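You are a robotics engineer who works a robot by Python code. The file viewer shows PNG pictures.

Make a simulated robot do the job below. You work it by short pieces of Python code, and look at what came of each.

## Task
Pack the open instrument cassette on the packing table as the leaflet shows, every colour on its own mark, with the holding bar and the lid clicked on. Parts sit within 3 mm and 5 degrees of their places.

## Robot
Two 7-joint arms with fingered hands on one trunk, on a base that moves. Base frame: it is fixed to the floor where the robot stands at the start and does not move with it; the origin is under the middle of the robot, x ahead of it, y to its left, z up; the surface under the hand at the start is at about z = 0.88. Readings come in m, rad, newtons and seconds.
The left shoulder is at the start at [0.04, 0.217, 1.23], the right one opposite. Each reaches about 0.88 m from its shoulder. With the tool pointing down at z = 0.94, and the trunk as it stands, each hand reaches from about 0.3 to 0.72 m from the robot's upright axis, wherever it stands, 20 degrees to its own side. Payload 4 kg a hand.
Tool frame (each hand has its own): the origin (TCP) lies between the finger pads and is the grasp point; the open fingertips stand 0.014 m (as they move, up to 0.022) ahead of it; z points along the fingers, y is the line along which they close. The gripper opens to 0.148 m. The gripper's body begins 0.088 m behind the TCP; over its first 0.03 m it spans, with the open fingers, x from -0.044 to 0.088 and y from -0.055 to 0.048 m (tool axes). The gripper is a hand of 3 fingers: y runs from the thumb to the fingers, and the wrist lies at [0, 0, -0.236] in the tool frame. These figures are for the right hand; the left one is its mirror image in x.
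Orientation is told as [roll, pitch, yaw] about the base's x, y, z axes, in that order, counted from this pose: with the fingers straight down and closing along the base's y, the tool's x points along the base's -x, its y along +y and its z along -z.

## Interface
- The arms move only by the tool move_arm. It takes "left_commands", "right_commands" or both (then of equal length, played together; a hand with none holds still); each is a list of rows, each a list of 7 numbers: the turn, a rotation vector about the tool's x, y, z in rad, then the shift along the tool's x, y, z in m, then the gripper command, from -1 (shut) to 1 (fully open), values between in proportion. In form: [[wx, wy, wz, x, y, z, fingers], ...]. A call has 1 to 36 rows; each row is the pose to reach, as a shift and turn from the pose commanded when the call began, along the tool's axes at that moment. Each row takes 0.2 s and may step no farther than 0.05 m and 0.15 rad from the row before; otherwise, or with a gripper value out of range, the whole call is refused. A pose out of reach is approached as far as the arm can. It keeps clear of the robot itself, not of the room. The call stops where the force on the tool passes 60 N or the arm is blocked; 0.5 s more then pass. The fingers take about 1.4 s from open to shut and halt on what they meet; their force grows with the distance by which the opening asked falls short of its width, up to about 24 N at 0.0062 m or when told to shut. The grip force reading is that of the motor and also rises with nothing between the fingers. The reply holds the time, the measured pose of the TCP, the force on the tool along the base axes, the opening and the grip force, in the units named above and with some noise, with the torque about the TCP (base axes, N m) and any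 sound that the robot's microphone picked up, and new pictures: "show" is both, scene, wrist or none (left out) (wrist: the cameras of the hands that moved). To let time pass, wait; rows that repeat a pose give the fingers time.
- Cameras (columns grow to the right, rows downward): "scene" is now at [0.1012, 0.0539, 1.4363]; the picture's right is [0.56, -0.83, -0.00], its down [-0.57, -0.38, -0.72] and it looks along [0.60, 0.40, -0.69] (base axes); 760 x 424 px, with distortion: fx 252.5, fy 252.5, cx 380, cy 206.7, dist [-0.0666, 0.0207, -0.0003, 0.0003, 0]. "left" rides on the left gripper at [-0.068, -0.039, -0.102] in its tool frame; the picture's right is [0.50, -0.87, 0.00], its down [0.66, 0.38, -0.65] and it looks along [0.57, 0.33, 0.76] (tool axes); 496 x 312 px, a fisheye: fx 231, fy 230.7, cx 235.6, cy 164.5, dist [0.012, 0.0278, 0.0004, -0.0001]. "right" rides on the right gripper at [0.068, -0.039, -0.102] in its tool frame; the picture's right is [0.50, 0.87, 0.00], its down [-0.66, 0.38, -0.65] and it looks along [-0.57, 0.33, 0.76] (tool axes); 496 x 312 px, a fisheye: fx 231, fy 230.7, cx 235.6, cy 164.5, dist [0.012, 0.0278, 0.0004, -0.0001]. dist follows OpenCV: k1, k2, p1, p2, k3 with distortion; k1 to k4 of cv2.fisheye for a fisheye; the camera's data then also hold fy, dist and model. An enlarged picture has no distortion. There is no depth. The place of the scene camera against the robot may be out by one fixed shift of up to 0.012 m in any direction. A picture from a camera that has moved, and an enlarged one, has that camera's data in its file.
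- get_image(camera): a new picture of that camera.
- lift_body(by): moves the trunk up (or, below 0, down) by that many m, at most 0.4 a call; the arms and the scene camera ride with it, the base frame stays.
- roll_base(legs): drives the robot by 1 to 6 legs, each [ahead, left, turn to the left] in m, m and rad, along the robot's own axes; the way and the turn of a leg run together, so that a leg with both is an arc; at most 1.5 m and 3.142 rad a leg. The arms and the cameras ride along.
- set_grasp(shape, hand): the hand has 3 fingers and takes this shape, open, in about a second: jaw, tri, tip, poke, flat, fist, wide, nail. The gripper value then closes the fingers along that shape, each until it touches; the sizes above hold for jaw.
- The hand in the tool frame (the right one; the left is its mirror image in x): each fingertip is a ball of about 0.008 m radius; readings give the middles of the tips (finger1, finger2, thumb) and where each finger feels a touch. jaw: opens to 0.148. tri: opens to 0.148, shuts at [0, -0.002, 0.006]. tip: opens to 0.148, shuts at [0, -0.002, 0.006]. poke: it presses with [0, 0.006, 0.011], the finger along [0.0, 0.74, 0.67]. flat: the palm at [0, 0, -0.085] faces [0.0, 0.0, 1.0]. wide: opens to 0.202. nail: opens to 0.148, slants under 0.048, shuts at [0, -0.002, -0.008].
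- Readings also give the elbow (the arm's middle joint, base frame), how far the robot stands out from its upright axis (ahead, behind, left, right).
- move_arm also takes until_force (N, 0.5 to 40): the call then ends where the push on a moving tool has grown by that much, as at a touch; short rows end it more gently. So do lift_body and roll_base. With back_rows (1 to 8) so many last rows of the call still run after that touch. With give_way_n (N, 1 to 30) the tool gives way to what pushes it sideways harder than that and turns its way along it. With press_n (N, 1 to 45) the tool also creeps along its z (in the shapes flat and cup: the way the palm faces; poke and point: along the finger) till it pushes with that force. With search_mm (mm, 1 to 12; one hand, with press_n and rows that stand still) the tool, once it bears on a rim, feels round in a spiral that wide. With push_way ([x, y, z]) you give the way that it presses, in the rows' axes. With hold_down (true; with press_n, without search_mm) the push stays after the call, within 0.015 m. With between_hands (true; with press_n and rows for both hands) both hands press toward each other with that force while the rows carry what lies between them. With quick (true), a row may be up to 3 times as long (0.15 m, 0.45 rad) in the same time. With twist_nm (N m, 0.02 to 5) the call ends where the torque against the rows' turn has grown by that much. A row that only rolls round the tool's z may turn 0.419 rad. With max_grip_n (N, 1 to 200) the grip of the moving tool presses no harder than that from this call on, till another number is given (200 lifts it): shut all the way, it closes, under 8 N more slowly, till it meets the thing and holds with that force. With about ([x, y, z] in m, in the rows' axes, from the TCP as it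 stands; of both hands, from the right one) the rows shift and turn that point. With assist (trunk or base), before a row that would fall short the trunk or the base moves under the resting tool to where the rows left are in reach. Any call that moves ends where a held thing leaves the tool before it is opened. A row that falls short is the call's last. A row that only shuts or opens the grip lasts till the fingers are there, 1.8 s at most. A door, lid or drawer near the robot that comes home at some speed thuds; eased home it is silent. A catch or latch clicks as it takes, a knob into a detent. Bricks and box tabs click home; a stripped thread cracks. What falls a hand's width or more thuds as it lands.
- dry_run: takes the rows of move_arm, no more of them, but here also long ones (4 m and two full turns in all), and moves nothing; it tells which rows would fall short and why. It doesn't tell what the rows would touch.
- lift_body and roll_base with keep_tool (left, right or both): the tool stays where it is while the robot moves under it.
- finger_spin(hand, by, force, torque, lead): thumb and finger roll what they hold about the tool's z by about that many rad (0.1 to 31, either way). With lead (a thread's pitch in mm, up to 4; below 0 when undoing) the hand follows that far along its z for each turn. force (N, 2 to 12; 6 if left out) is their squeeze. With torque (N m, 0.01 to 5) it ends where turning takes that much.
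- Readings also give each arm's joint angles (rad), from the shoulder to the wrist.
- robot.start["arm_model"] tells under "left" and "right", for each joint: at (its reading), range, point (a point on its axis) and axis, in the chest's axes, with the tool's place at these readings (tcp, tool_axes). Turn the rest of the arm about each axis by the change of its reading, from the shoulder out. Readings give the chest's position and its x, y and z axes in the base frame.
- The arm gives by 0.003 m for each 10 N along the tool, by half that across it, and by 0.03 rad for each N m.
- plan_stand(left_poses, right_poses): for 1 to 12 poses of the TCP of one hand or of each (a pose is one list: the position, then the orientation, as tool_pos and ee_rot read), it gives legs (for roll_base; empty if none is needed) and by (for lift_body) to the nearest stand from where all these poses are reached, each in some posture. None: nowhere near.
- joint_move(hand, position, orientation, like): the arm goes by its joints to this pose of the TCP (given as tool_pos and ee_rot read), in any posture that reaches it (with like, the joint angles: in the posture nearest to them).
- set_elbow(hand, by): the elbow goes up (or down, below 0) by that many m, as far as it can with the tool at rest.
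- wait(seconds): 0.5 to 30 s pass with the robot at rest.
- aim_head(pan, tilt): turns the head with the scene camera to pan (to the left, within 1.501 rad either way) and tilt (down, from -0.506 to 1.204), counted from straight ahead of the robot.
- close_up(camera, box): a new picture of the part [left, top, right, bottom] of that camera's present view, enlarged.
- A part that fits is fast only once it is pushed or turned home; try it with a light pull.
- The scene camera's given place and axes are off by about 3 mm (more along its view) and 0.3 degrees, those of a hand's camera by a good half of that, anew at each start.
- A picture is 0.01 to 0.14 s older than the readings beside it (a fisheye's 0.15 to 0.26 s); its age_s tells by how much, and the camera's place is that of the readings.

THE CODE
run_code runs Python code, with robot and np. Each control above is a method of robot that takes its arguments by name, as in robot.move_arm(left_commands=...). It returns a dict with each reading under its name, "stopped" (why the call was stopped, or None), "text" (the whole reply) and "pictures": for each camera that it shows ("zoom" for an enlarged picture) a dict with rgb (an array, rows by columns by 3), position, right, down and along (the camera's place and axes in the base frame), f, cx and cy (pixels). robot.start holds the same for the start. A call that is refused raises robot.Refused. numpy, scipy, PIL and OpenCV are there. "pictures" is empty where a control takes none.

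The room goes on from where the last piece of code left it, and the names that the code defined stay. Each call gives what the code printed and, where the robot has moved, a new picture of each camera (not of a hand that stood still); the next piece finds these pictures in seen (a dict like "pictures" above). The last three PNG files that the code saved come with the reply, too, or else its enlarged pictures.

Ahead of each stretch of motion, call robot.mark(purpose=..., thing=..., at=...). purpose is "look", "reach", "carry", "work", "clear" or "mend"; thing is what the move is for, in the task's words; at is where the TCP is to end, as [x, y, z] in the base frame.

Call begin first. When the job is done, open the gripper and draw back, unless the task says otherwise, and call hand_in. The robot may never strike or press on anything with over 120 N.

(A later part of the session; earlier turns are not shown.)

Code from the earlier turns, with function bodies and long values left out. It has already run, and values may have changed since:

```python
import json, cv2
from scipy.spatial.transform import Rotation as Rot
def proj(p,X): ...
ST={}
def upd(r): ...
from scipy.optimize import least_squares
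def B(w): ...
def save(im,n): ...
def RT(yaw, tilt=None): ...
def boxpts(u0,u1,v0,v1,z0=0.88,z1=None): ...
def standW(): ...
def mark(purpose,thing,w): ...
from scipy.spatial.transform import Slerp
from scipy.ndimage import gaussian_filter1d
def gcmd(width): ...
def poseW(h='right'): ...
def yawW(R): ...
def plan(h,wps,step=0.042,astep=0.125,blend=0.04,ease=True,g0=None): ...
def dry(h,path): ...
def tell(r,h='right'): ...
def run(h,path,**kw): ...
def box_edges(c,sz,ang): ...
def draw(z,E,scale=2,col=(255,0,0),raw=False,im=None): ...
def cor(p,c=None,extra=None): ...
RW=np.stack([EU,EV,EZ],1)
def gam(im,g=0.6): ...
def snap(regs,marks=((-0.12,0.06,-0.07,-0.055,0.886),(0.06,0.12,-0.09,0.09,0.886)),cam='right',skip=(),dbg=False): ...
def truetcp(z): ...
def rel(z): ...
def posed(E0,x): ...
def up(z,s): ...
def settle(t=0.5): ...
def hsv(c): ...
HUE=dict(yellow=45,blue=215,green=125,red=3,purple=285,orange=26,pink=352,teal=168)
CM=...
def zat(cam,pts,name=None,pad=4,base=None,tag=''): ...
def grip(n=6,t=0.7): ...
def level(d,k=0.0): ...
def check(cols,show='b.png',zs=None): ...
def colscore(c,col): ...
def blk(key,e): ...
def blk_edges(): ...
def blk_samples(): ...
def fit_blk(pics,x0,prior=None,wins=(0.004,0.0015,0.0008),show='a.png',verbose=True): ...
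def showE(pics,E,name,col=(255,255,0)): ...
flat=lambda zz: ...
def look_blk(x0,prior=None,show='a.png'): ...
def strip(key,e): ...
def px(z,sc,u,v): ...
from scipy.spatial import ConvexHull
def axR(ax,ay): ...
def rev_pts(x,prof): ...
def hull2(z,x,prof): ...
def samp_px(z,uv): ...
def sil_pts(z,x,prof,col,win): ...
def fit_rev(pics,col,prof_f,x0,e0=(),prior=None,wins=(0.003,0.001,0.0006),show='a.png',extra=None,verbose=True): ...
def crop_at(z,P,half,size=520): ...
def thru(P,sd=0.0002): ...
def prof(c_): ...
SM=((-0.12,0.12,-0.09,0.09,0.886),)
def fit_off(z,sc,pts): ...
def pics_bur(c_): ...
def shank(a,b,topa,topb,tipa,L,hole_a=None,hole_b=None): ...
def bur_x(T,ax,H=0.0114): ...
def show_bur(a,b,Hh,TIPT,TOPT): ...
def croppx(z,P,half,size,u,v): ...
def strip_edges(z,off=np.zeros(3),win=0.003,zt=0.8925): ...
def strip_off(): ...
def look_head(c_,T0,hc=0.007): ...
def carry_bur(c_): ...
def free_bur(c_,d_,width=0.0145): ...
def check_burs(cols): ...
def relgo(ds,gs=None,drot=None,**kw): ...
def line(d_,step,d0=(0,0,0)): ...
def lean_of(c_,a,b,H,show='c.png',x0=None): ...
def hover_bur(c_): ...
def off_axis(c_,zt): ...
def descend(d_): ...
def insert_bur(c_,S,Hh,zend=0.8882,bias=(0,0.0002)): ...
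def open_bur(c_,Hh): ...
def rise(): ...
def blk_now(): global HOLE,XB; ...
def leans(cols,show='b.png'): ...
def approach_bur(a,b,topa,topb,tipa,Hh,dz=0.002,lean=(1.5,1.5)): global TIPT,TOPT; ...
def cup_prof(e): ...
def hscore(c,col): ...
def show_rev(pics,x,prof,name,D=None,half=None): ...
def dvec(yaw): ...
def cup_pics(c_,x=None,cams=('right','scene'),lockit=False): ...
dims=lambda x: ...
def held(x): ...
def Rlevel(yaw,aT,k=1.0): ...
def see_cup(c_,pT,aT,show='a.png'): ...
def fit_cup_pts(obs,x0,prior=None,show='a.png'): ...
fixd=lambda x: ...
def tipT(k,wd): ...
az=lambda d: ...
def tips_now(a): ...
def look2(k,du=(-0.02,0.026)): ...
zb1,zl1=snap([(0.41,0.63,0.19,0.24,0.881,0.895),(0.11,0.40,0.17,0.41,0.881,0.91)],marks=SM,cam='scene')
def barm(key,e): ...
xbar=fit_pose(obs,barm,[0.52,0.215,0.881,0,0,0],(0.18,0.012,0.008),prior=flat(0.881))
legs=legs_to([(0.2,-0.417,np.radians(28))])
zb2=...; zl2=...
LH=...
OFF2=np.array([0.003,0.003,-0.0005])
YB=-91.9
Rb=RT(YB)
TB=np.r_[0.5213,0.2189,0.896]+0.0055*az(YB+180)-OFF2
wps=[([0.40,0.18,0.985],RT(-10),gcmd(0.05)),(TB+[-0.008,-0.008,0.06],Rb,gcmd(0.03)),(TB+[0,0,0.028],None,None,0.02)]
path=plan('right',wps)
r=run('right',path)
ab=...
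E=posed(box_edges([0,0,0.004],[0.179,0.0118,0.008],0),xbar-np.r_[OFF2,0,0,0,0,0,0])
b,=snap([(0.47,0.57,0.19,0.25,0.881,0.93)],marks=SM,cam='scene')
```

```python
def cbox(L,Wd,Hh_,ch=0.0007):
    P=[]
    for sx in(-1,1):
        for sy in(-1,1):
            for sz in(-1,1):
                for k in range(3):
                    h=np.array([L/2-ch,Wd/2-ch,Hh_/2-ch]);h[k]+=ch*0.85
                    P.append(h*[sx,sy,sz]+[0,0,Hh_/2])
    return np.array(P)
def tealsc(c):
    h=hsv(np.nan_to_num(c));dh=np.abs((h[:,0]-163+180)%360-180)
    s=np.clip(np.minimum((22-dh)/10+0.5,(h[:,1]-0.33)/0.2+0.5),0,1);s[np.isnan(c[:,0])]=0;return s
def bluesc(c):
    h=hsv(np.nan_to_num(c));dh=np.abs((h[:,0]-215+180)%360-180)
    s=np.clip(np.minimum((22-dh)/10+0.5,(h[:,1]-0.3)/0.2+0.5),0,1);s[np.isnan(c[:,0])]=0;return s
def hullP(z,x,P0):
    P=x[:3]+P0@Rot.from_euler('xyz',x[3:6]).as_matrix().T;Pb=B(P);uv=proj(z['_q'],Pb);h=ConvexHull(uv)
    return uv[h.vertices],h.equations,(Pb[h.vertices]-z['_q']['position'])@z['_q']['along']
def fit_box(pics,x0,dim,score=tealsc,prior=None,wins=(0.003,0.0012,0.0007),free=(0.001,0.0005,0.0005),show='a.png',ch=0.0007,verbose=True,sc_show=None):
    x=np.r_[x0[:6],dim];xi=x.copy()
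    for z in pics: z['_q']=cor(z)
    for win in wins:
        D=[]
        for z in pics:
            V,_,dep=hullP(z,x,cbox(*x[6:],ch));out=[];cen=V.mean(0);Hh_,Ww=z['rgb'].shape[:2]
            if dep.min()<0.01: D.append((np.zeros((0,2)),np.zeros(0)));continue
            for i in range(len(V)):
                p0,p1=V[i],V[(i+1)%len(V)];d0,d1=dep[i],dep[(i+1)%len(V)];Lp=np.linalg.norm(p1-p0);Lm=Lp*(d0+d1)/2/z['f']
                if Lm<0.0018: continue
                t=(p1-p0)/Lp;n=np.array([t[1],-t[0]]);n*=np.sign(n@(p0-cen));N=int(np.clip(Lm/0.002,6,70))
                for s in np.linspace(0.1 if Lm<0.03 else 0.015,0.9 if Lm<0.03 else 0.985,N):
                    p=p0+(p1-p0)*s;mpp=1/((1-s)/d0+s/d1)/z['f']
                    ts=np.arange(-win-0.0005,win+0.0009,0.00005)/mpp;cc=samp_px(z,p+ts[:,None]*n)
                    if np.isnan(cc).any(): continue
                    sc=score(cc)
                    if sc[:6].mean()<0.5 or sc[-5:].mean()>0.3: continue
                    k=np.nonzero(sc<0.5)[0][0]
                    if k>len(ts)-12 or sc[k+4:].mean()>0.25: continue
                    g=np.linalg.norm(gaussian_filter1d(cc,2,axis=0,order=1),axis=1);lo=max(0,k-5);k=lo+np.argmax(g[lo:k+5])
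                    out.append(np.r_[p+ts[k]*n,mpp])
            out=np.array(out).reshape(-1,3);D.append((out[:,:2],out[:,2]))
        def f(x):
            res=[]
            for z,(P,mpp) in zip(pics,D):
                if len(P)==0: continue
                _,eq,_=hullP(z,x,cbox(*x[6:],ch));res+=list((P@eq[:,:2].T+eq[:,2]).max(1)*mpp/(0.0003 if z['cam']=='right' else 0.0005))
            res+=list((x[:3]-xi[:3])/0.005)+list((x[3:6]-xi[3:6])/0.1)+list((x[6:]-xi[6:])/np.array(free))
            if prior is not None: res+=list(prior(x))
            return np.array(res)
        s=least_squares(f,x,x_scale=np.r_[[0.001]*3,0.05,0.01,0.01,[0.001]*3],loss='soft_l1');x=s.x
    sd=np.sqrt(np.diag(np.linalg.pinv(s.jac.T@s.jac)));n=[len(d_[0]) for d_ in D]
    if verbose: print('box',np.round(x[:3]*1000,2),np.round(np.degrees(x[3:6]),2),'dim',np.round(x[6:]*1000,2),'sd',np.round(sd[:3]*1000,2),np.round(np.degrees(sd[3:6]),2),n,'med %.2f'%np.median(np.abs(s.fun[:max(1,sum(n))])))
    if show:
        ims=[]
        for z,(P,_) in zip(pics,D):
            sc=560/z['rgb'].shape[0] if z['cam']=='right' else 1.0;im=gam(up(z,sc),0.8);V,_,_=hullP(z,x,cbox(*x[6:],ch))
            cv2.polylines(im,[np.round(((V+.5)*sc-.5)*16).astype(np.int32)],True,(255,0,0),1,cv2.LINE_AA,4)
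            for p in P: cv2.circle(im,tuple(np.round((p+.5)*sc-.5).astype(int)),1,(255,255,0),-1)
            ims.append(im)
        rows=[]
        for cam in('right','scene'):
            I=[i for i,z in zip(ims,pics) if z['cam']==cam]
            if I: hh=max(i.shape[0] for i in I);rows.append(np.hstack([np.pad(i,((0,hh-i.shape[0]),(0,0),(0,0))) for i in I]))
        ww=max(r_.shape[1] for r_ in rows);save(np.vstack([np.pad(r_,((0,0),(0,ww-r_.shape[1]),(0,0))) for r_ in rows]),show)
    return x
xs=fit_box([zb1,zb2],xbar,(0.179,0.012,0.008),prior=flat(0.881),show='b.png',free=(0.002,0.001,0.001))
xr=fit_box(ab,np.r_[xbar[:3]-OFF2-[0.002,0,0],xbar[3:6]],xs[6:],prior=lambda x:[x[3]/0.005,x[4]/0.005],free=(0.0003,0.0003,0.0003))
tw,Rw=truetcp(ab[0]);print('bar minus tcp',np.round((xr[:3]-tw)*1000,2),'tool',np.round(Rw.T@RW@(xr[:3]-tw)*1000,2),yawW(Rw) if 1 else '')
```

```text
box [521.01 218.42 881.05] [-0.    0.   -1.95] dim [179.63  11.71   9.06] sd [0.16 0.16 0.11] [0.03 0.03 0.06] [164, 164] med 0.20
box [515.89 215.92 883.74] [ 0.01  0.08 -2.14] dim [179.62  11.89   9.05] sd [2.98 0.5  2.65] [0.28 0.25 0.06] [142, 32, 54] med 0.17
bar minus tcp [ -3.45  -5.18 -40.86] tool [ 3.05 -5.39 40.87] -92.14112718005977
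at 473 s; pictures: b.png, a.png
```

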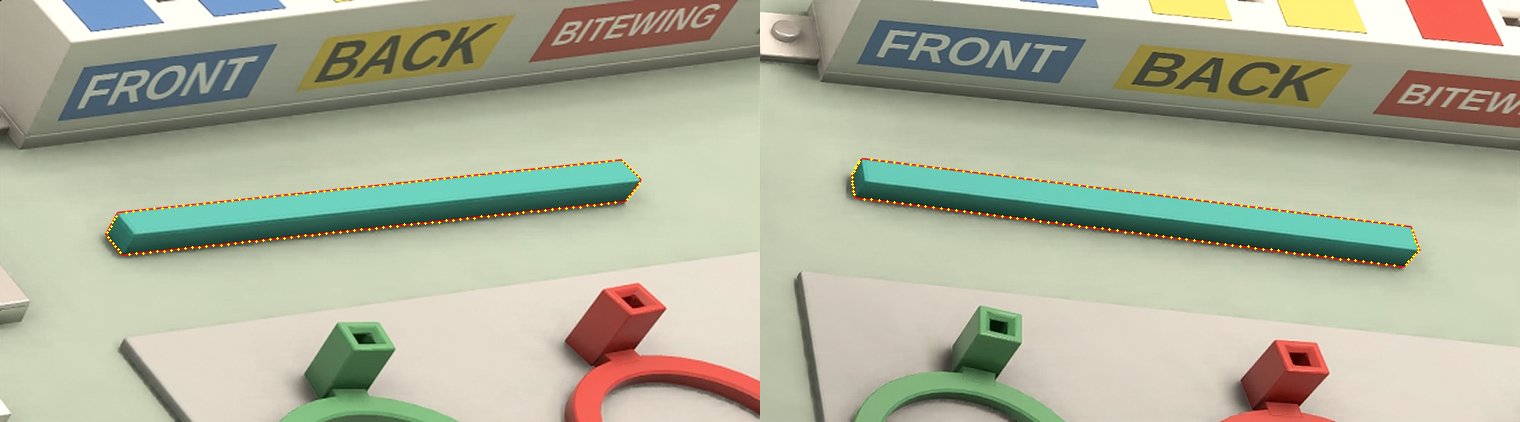

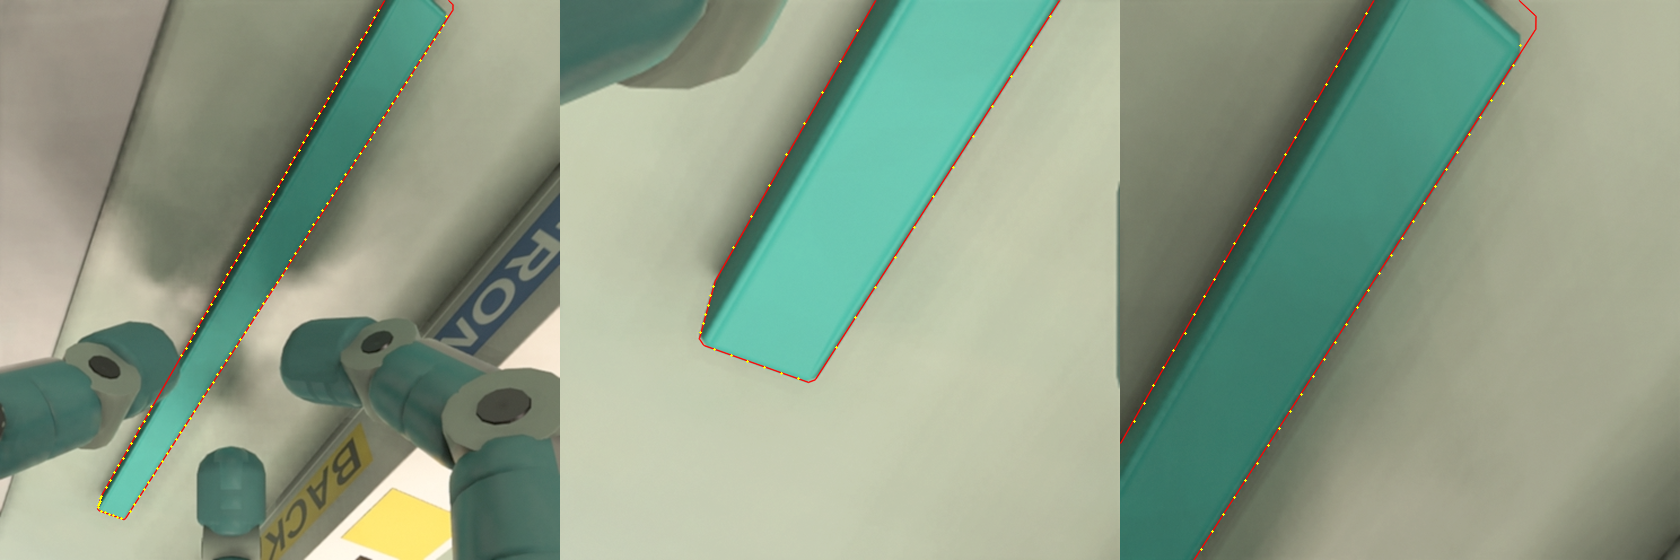

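```python
DB=(0.1798,0.0119,0.009)
dxy=np.array([-0.0018,0.0002,0]);m=dxy+[0,0,-0.014]
r=relgo([dxy*0.4+[0,0,-0.004],dxy*0.8+[0,0,-0.009],m]+line(dxy+[0,0,-0.0305],0.003,m),until_force=2.5);r=settle();tell(r)
r=grip(10);print(ST['right_touch'])
def bar_pics(x,lockit=True,scene=True):
    c=x[:3];d=np.array([np.cos(x[5]),np.sin(x[5]),0]);e0=c-0.085*d;e1=c+0.085*d
    regs=[(e0[0]-0.008,e1[0]+0.008,c[1]-0.014,c[1]+0.014,c[2],c[2]+0.009)]+[(e[0]-0.018,e[0]+0.018,e[1]-0.016,e[1]+0.016,c[2]-0.004,c[2]+0.009) for e in(e0,e1)]
    A=snap(regs,marks=CM) if lockit else [rel(zat('right',boxpts(*m))) for m in regs]
    return A+(snap(regs,marks=SM,cam='scene') if scene else [])
P=bar_pics(xr,lockit=False,scene=False)
xr=fit_box(P,xr+[0.0016,0,-0.0014,0,0,0,0,0,0],DB,free=(0.0002,0.0002,0.0002))
tw,Rw=truetcp(P[0]);print('tool',np.round(Rw.T@RW@(xr[:3]-tw)*1000,2))
b,=snap([(0.49,0.55,0.195,0.245,0.881,0.91)],marks=SM,cam='scene');save(gam(up(b,2),0.8),'b.png')
```

```text
t=475.2 stop=stopped in row 9 (right hand): the force on the tool changed by as much as was asked; the commanded pose now lies on the row's line, as far along as the tool got W=[517.  219.1 895.5] rpy=[  0.11   0.17 -92.14] F=[-0.1 -0.8  0.4] T=[-0.    0.02 -0.03] w=0.0298 gf=0.0
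   | right joints allow a turn about the tool's z of: [1.92, -4.189]
   | stopped in row 9 (right hand): the force on the tool changed by as much as was asked; the commanded pose now lies on the row's line, as far along as the tool got
t=475.8 stop=None W=[516.9 219.1 895.6] rpy=[  0.11   0.29 -92.14] F=[ 0.1  0.1 -0.8] T=[ 0.01  0.05 -0.01] w=0.0298 gf=0.0
   | right_mean force: [0.47, -0.19, 0.18]
t=477.7 stop=None W=[516.9 219.  896. ] rpy=[  0.11   0.29 -92.14] F=[-0.1  0.8  1.1] T=[-0.02 -0.   -0.03] w=0.0122 gf=9.8
   | right_mean force: [0.25, -0.07, 1.27]
   | right_touch: [[0.0039, 0.0034, 0.006], [-0.0035, 0.0033, 0.0069], [0.0003, -0.0092, 0.0061]]
   tips [[0.0064, 0.0064, 0.0051], [-0.0052, 0.0078, 0.0037], [-0.0004, -0.0156, 0.0066]]
[[0.0039, 0.0034, 0.006], [-0.0035, 0.0033, 0.0069], [0.0003, -0.0092, 0.0061]]
box [517.01 214.6  882.68] [-2.27  0.27 -1.64] dim [179.79  11.93   9.09] sd [0.18 0.16 0.51] [1.3  0.35 0.1 ] [133, 67, 30] med 0.18
tool [-0.35 -4.39 13.31]
scene edges 402 / 486 (u:204) marks 23 ex [ 0. -0.  0.  0.  0.  0.] rms 0.21
at 478 s; pictures: scene, right, a.png, b.png
```

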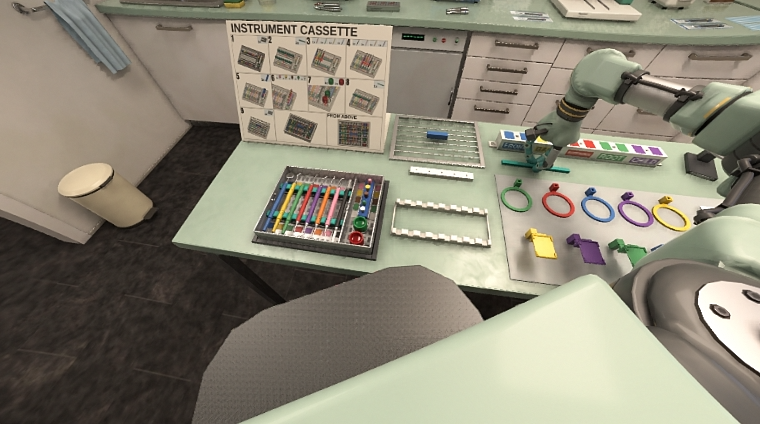

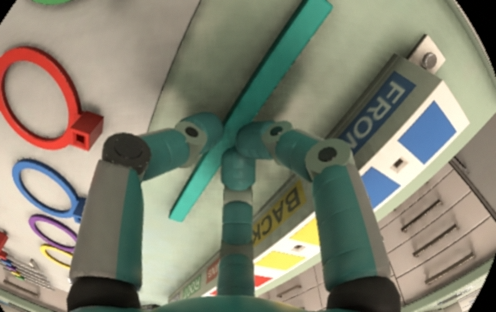

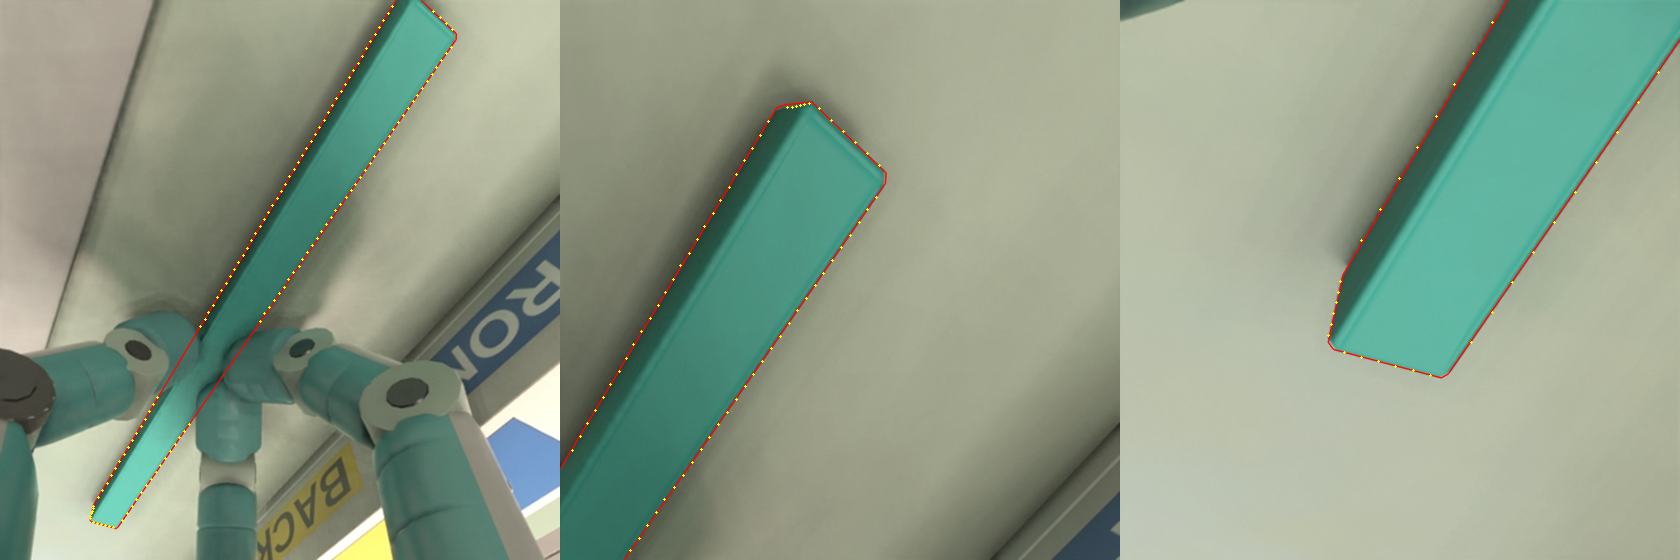

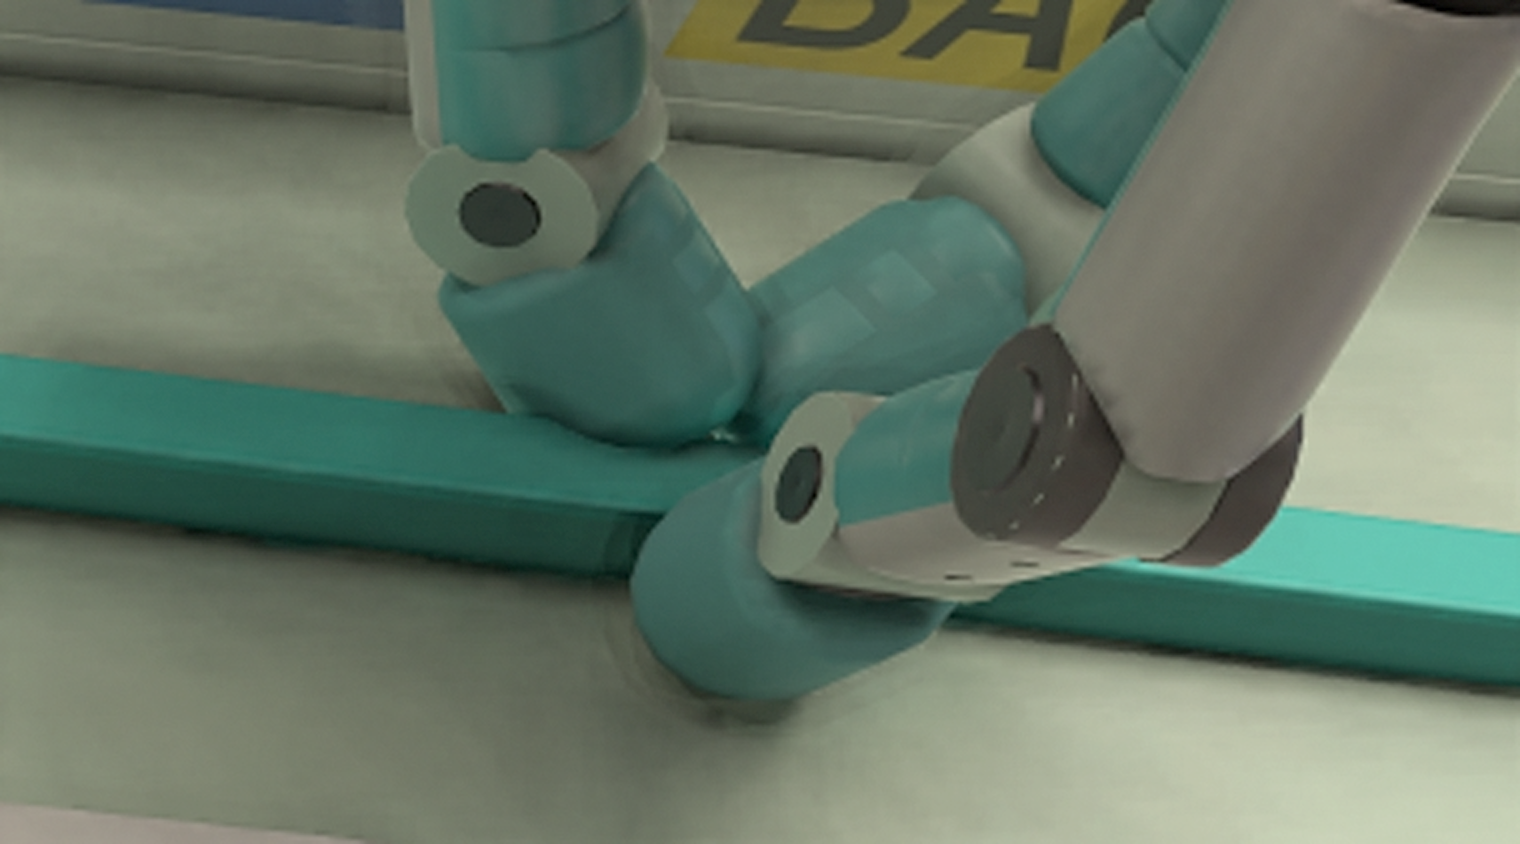

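```python
mark('carry','holding bar',[-0.035,0.001,0.9195])
r=relgo([[0,0,0.002],[0,0,0.007],[-0.001,-0.001,0.015],[-0.004,-0.002,0.025]]);r=settle();tell(r)
x0=xr+np.r_[-0.004,-0.002,0.025,0,0,0,0,0,0]
P=bar_pics(x0,lockit=False,scene=False)
xr=fit_box(P,x0,DB,free=(0.0002,0.0002,0.0002),wins=(0.005,0.003,0.0012,0.0007))
tw,Rw=truetcp(P[0]);print('tool',np.round(Rw.T@RW@(xr[:3]-tw)*1000,2))
b,=snap([(0.42,0.61,0.195,0.245,0.881,0.93)],marks=SM,cam='scene');save(gam(up(b,2),0.8),'b.png')
```

```text
t=478.9 stop=None W=[514. 218. 921.] rpy=[  0.23   0.29 -92.14] F=[ 0.8 -0.5 -1.1] T=[0.03 0.   0.01] w=0.0105 gf=4.8
   | right_touch: [[0.0033, 0.0046, 0.01], [-0.0039, 0.0038, 0.0099], [-0.0002, -0.0086, 0.0087]]
   | right joints allow a turn about the tool's z of: [1.745, -4.189]
t=479.4 stop=None W=[514.1 218.1 920.9] rpy=[  0.11   0.29 -92.14] F=[0.4 0.3 0.4] T=[0.01 0.01 0.03] w=0.0106 gf=5.1
   | right_mean force: [0.21, 0.09, -0.3]
   | right_touch: [[0.0035, 0.004, 0.0086], [-0.0038, 0.0048, 0.0095], [0.0, -0.0085, 0.0087]]
box [514.34 212.1  906.66] [-24.31  -0.97  -2.42] dim [179.81  11.73   8.93] sd [0.19 0.17 0.5 ] [1.45 0.36 0.11] [140, 65, 30] med 0.16
tool [-0.57 -5.98 14.22]
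scene edges 443 / 496 (u:218) marks 23 ex [ 0.24 -1.14 -0.66 -2.37 -0.55 -0.06] rms 0.18
at 479 s; pictures: scene, right, a.png, b.png
```

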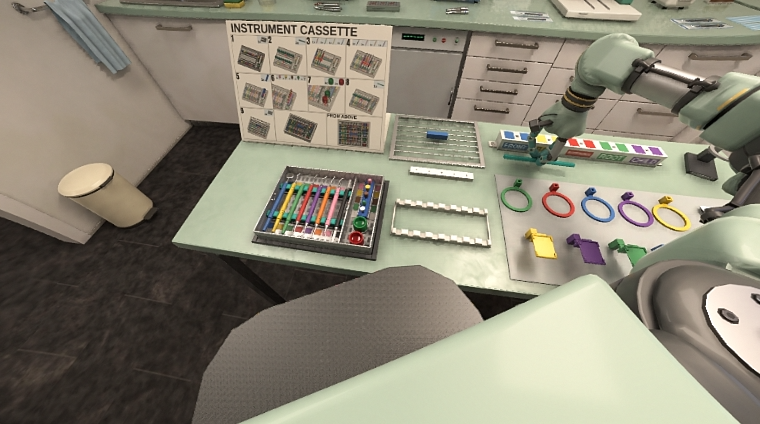

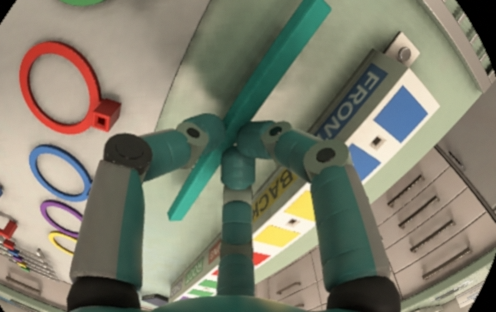

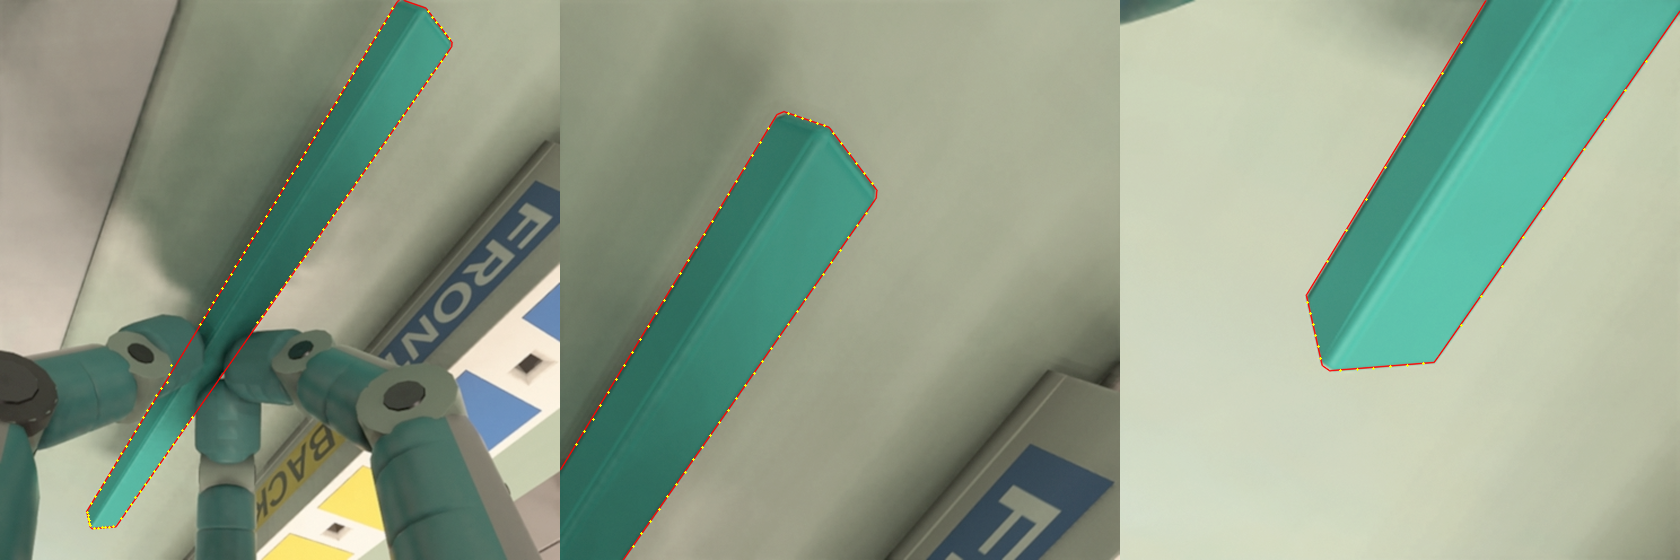

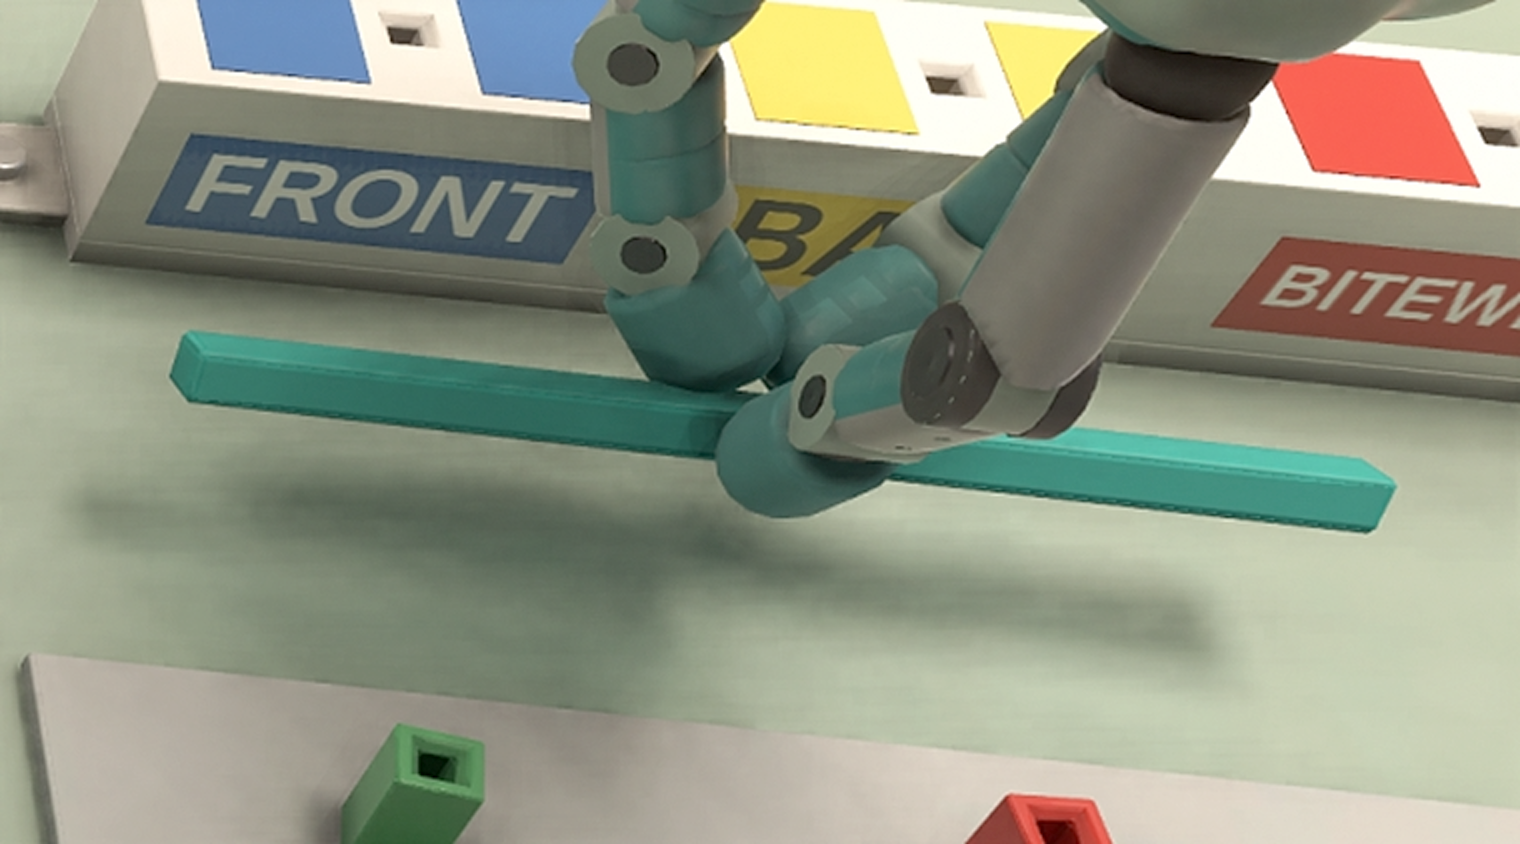

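```python
r=settle(2.0);tell(r)
P=bar_pics(xr,lockit=False,scene=False)
xr2=fit_box(P,xr,DB,free=(0.0002,0.0002,0.0002))
tw,Rw=truetcp(P[0]);print('tool',np.round(Rw.T@RW@(xr2[:3]-tw)*1000,2),ST['right_fingertips'])
z=rel(zat('right',boxpts(0.50,0.528,0.2,0.232,0.905,0.922)));save(gam(up(z,2),0.7),'b.png')
```

```text
t=481.4 stop=None W=[514.1 218.1 920.8] rpy=[  0.11   0.29 -92.14] F=[ 0.6 -0.5 -0.6] T=[ 0.01 -0.02  0.  ] w=0.0106 gf=5.3
   | right_mean force: [-0.1, 0.06, -0.21]
   | right_touch: [[0.0041, 0.0039, 0.0105], [-0.0034, 0.0038, 0.0086], [0.0001, -0.0088, 0.0077]]
box [514.3  212.14 906.49] [-24.65  -1.05  -2.43] dim [179.81  11.75   8.92] sd [0.19 0.18 0.51] [1.5  0.37 0.11] [140, 66, 31] med 0.17
tool [-0.53 -5.95 14.29] [[0.0058, 0.007, 0.005], [-0.0072, 0.0073, 0.0046], [-0.0002, -0.014, 0.0063]]
at 481 s; pictures: scene, a.png, b.png
```

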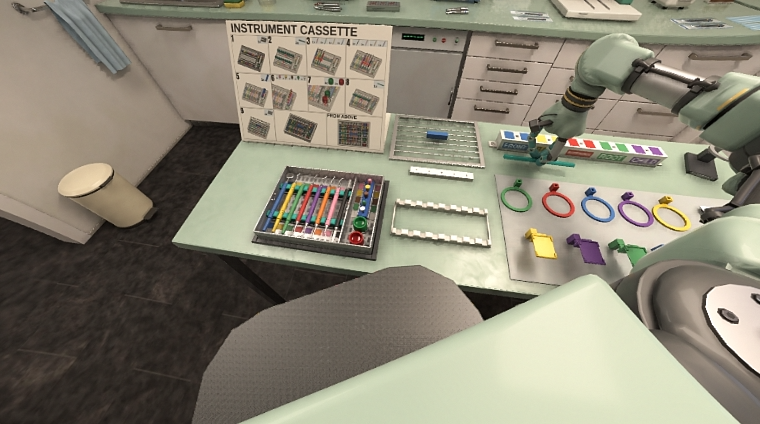

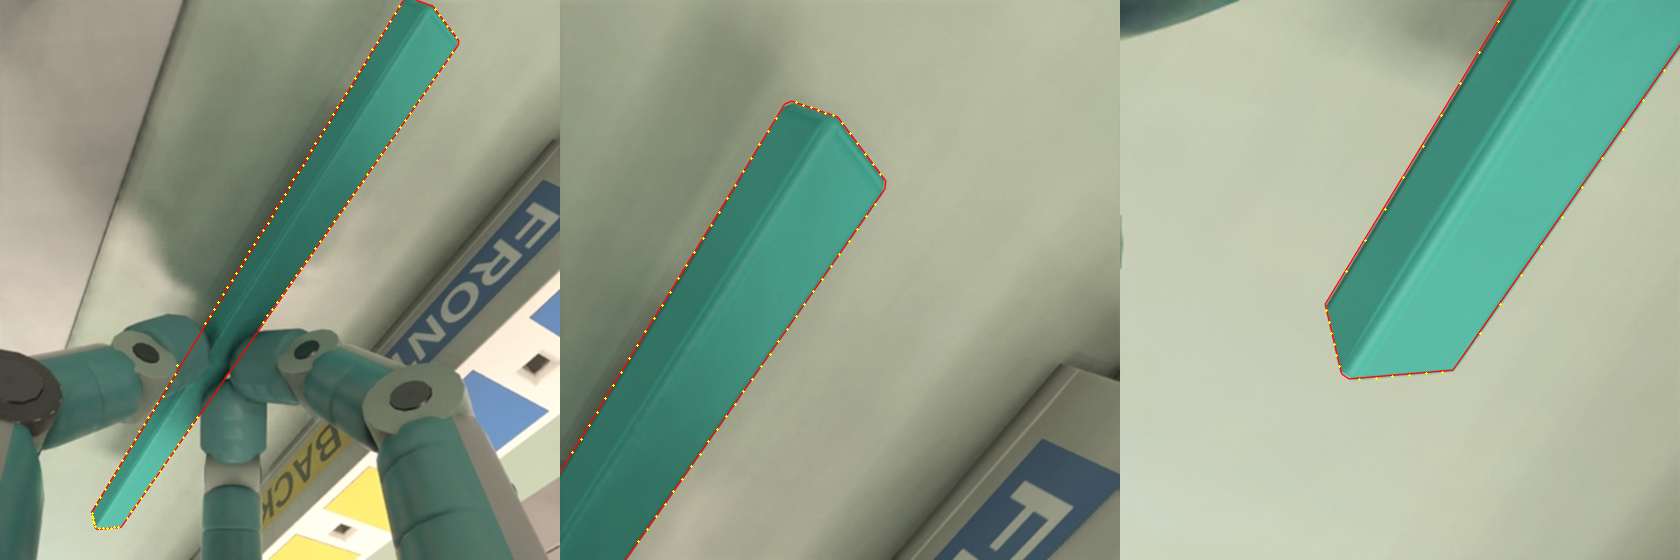

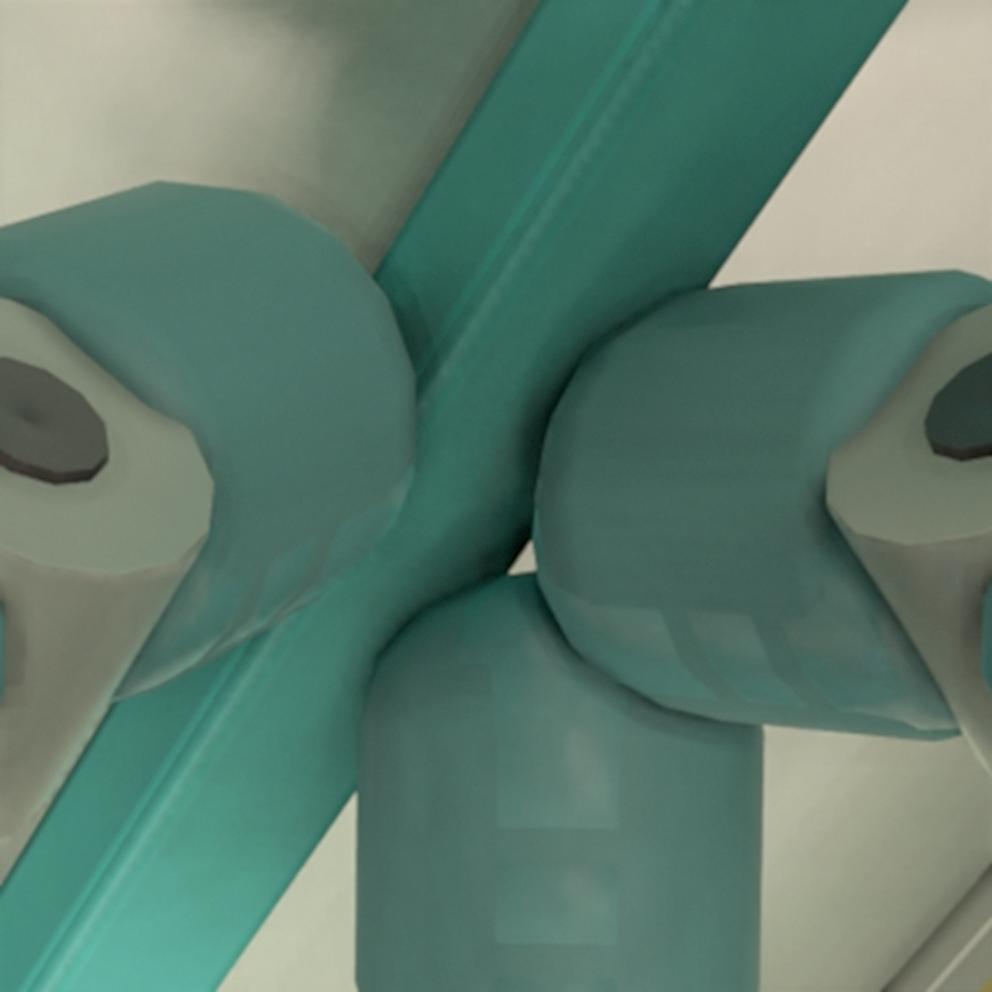

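```python
def in_tool(x,z):
    t,R=truetcp(z);Rw_=RW.T@R;return Rw_.T@(x[:3]-t),Rw_.T@Rot.from_euler('xyz',x[3:6]).as_matrix()
def tool_for(pT,RTl,p,Rp):
    Rw_=Rp@RTl.T;return np.array(p)-Rw_@pT,RW@Rw_
pB,RB=in_tool(xr2,P[0])
BAR=np.array([-0.0317,-0.0002,0.9056])
T1,R1=tool_for(pB,RB,BAR+[0,0,0.021],Rot.from_euler('x',-2,degrees=True).as_matrix());T1=T1-OFF2;print(T1)
w,R=poseW()
Rmid=Slerp([0,1],Rot.from_matrix([R,R1]))(0.75).as_matrix()
wps=[(w+[-0.015,-0.012,0.035],None,None,0.016),([0.15,0.06,0.972],Rmid,None,0.034),(T1+[0.025,0.005,0.025],R1,None,0.03),(T1,None,None,0.012)]
path=plan('right',wps);dry('right',path)
r=run('right',path);r=settle();tell(r)
def see_bar(show='a.png',wins=(0.004,0.002,0.0012,0.0007)):
    w,R=poseW();Rw_=RW.T@R;x0=np.r_[w+OFF2+Rw_@pB,Rot.from_matrix(Rw_@RB).as_euler('xyz')]
    P=bar_pics(x0);t,Rt=truetcp(P[0]);Rw_=RW.T@Rt;x0=np.r_[t+Rw_@pB,Rot.from_matrix(Rw_@RB).as_euler('xyz')];print('pred',np.round(x0[:3]*1000,2),np.round(np.degrees(x0[3:]),2))
    x=fit_box(P,x0,DB,free=(0.0002,0.0002,0.0002),wins=wins,show=show);print('to go',np.round((BAR-x[:3])*1000,2));return x,P
xb,P=see_bar()
```

```text
[-0.0349 -0.0032  0.9426]
25 rows; every row is in reach
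right 
t=487.6 stop=None W=[-34.6  -4.5 938.6] rpy=[ 22.75   0.63 -88.82] F=[ 0.  -0.6 -0.1] T=[ 0.02 -0.03 -0.03] w=0.0106 gf=5.1
   | right_touch: [[0.0042, 0.0038, 0.0097], [-0.0051, 0.004, 0.01], [-0.001, -0.0087, 0.0079]]
   | right joints allow a turn about the tool's z of: [0.175, -6.283]
t=488.1 stop=None W=[-34.5  -4.5 938.7] rpy=[ 22.75   0.63 -88.82] F=[-0.1 -0.2 -0.9] T=[ 0.02  0.   -0.01] w=0.0106 gf=4.8
   | right_mean force: [0.22, -0.14, -0.3]
   | right_touch: [[0.0043, 0.0034, 0.0099], [-0.0057, 0.0041, 0.011], [-0.0001, -0.0092, 0.0076]]
right edges 165 / 192 (u:69) marks 9 ex [ 2.21  1.64  5.45  0.08 -0.13 -1.75] rms 0.16
tcp by marks [-30.72  -1.89 937.59] reading [-34.53  -4.51 938.7 ]
scene edges 379 / 432 (u:212) marks 19 ex [ 0.  0.  0. -0. -0. -0.] rms 0.20
pred [-30.36  -1.85 922.11] [-2.03 -0.48  0.46]
box [-30.57  -1.74 922.4 ] [-3.72 -0.45  0.47] dim [179.8   11.85   8.77] sd [0.11 0.28 0.36] [1.44 0.22 0.18] [115, 52, 29, 63, 0, 44] med 0.17
to go [ -1.13   1.54 -16.8 ]
at 488 s; pictures: scene, right
```

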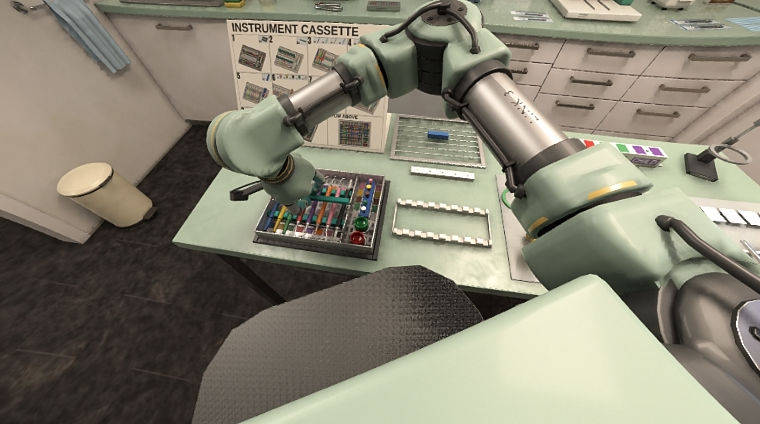

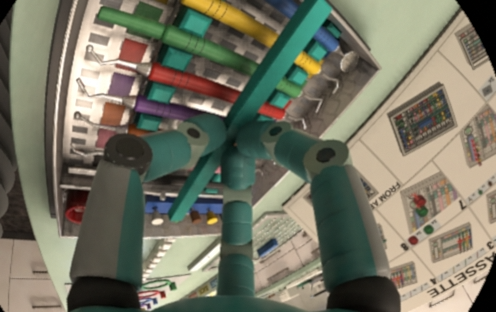

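```python
E=posed(box_edges([0,0,0.0045],DB,0),xb);Et=box_edges(BAR+[0,0,0.0045],DB,0)
def both(z,sc): return gam(draw(z,Et,sc,col=(255,255,0),im=draw(z,E,sc)),0.8)
save(np.hstack([both(P[1],1.6),both(P[2],1.6)]),'a.png');save(both(P[5],2),'b.png');save(both(P[3],2),'c.png')
```

```text
at 488 s; pictures: a.png, b.png, c.png
```

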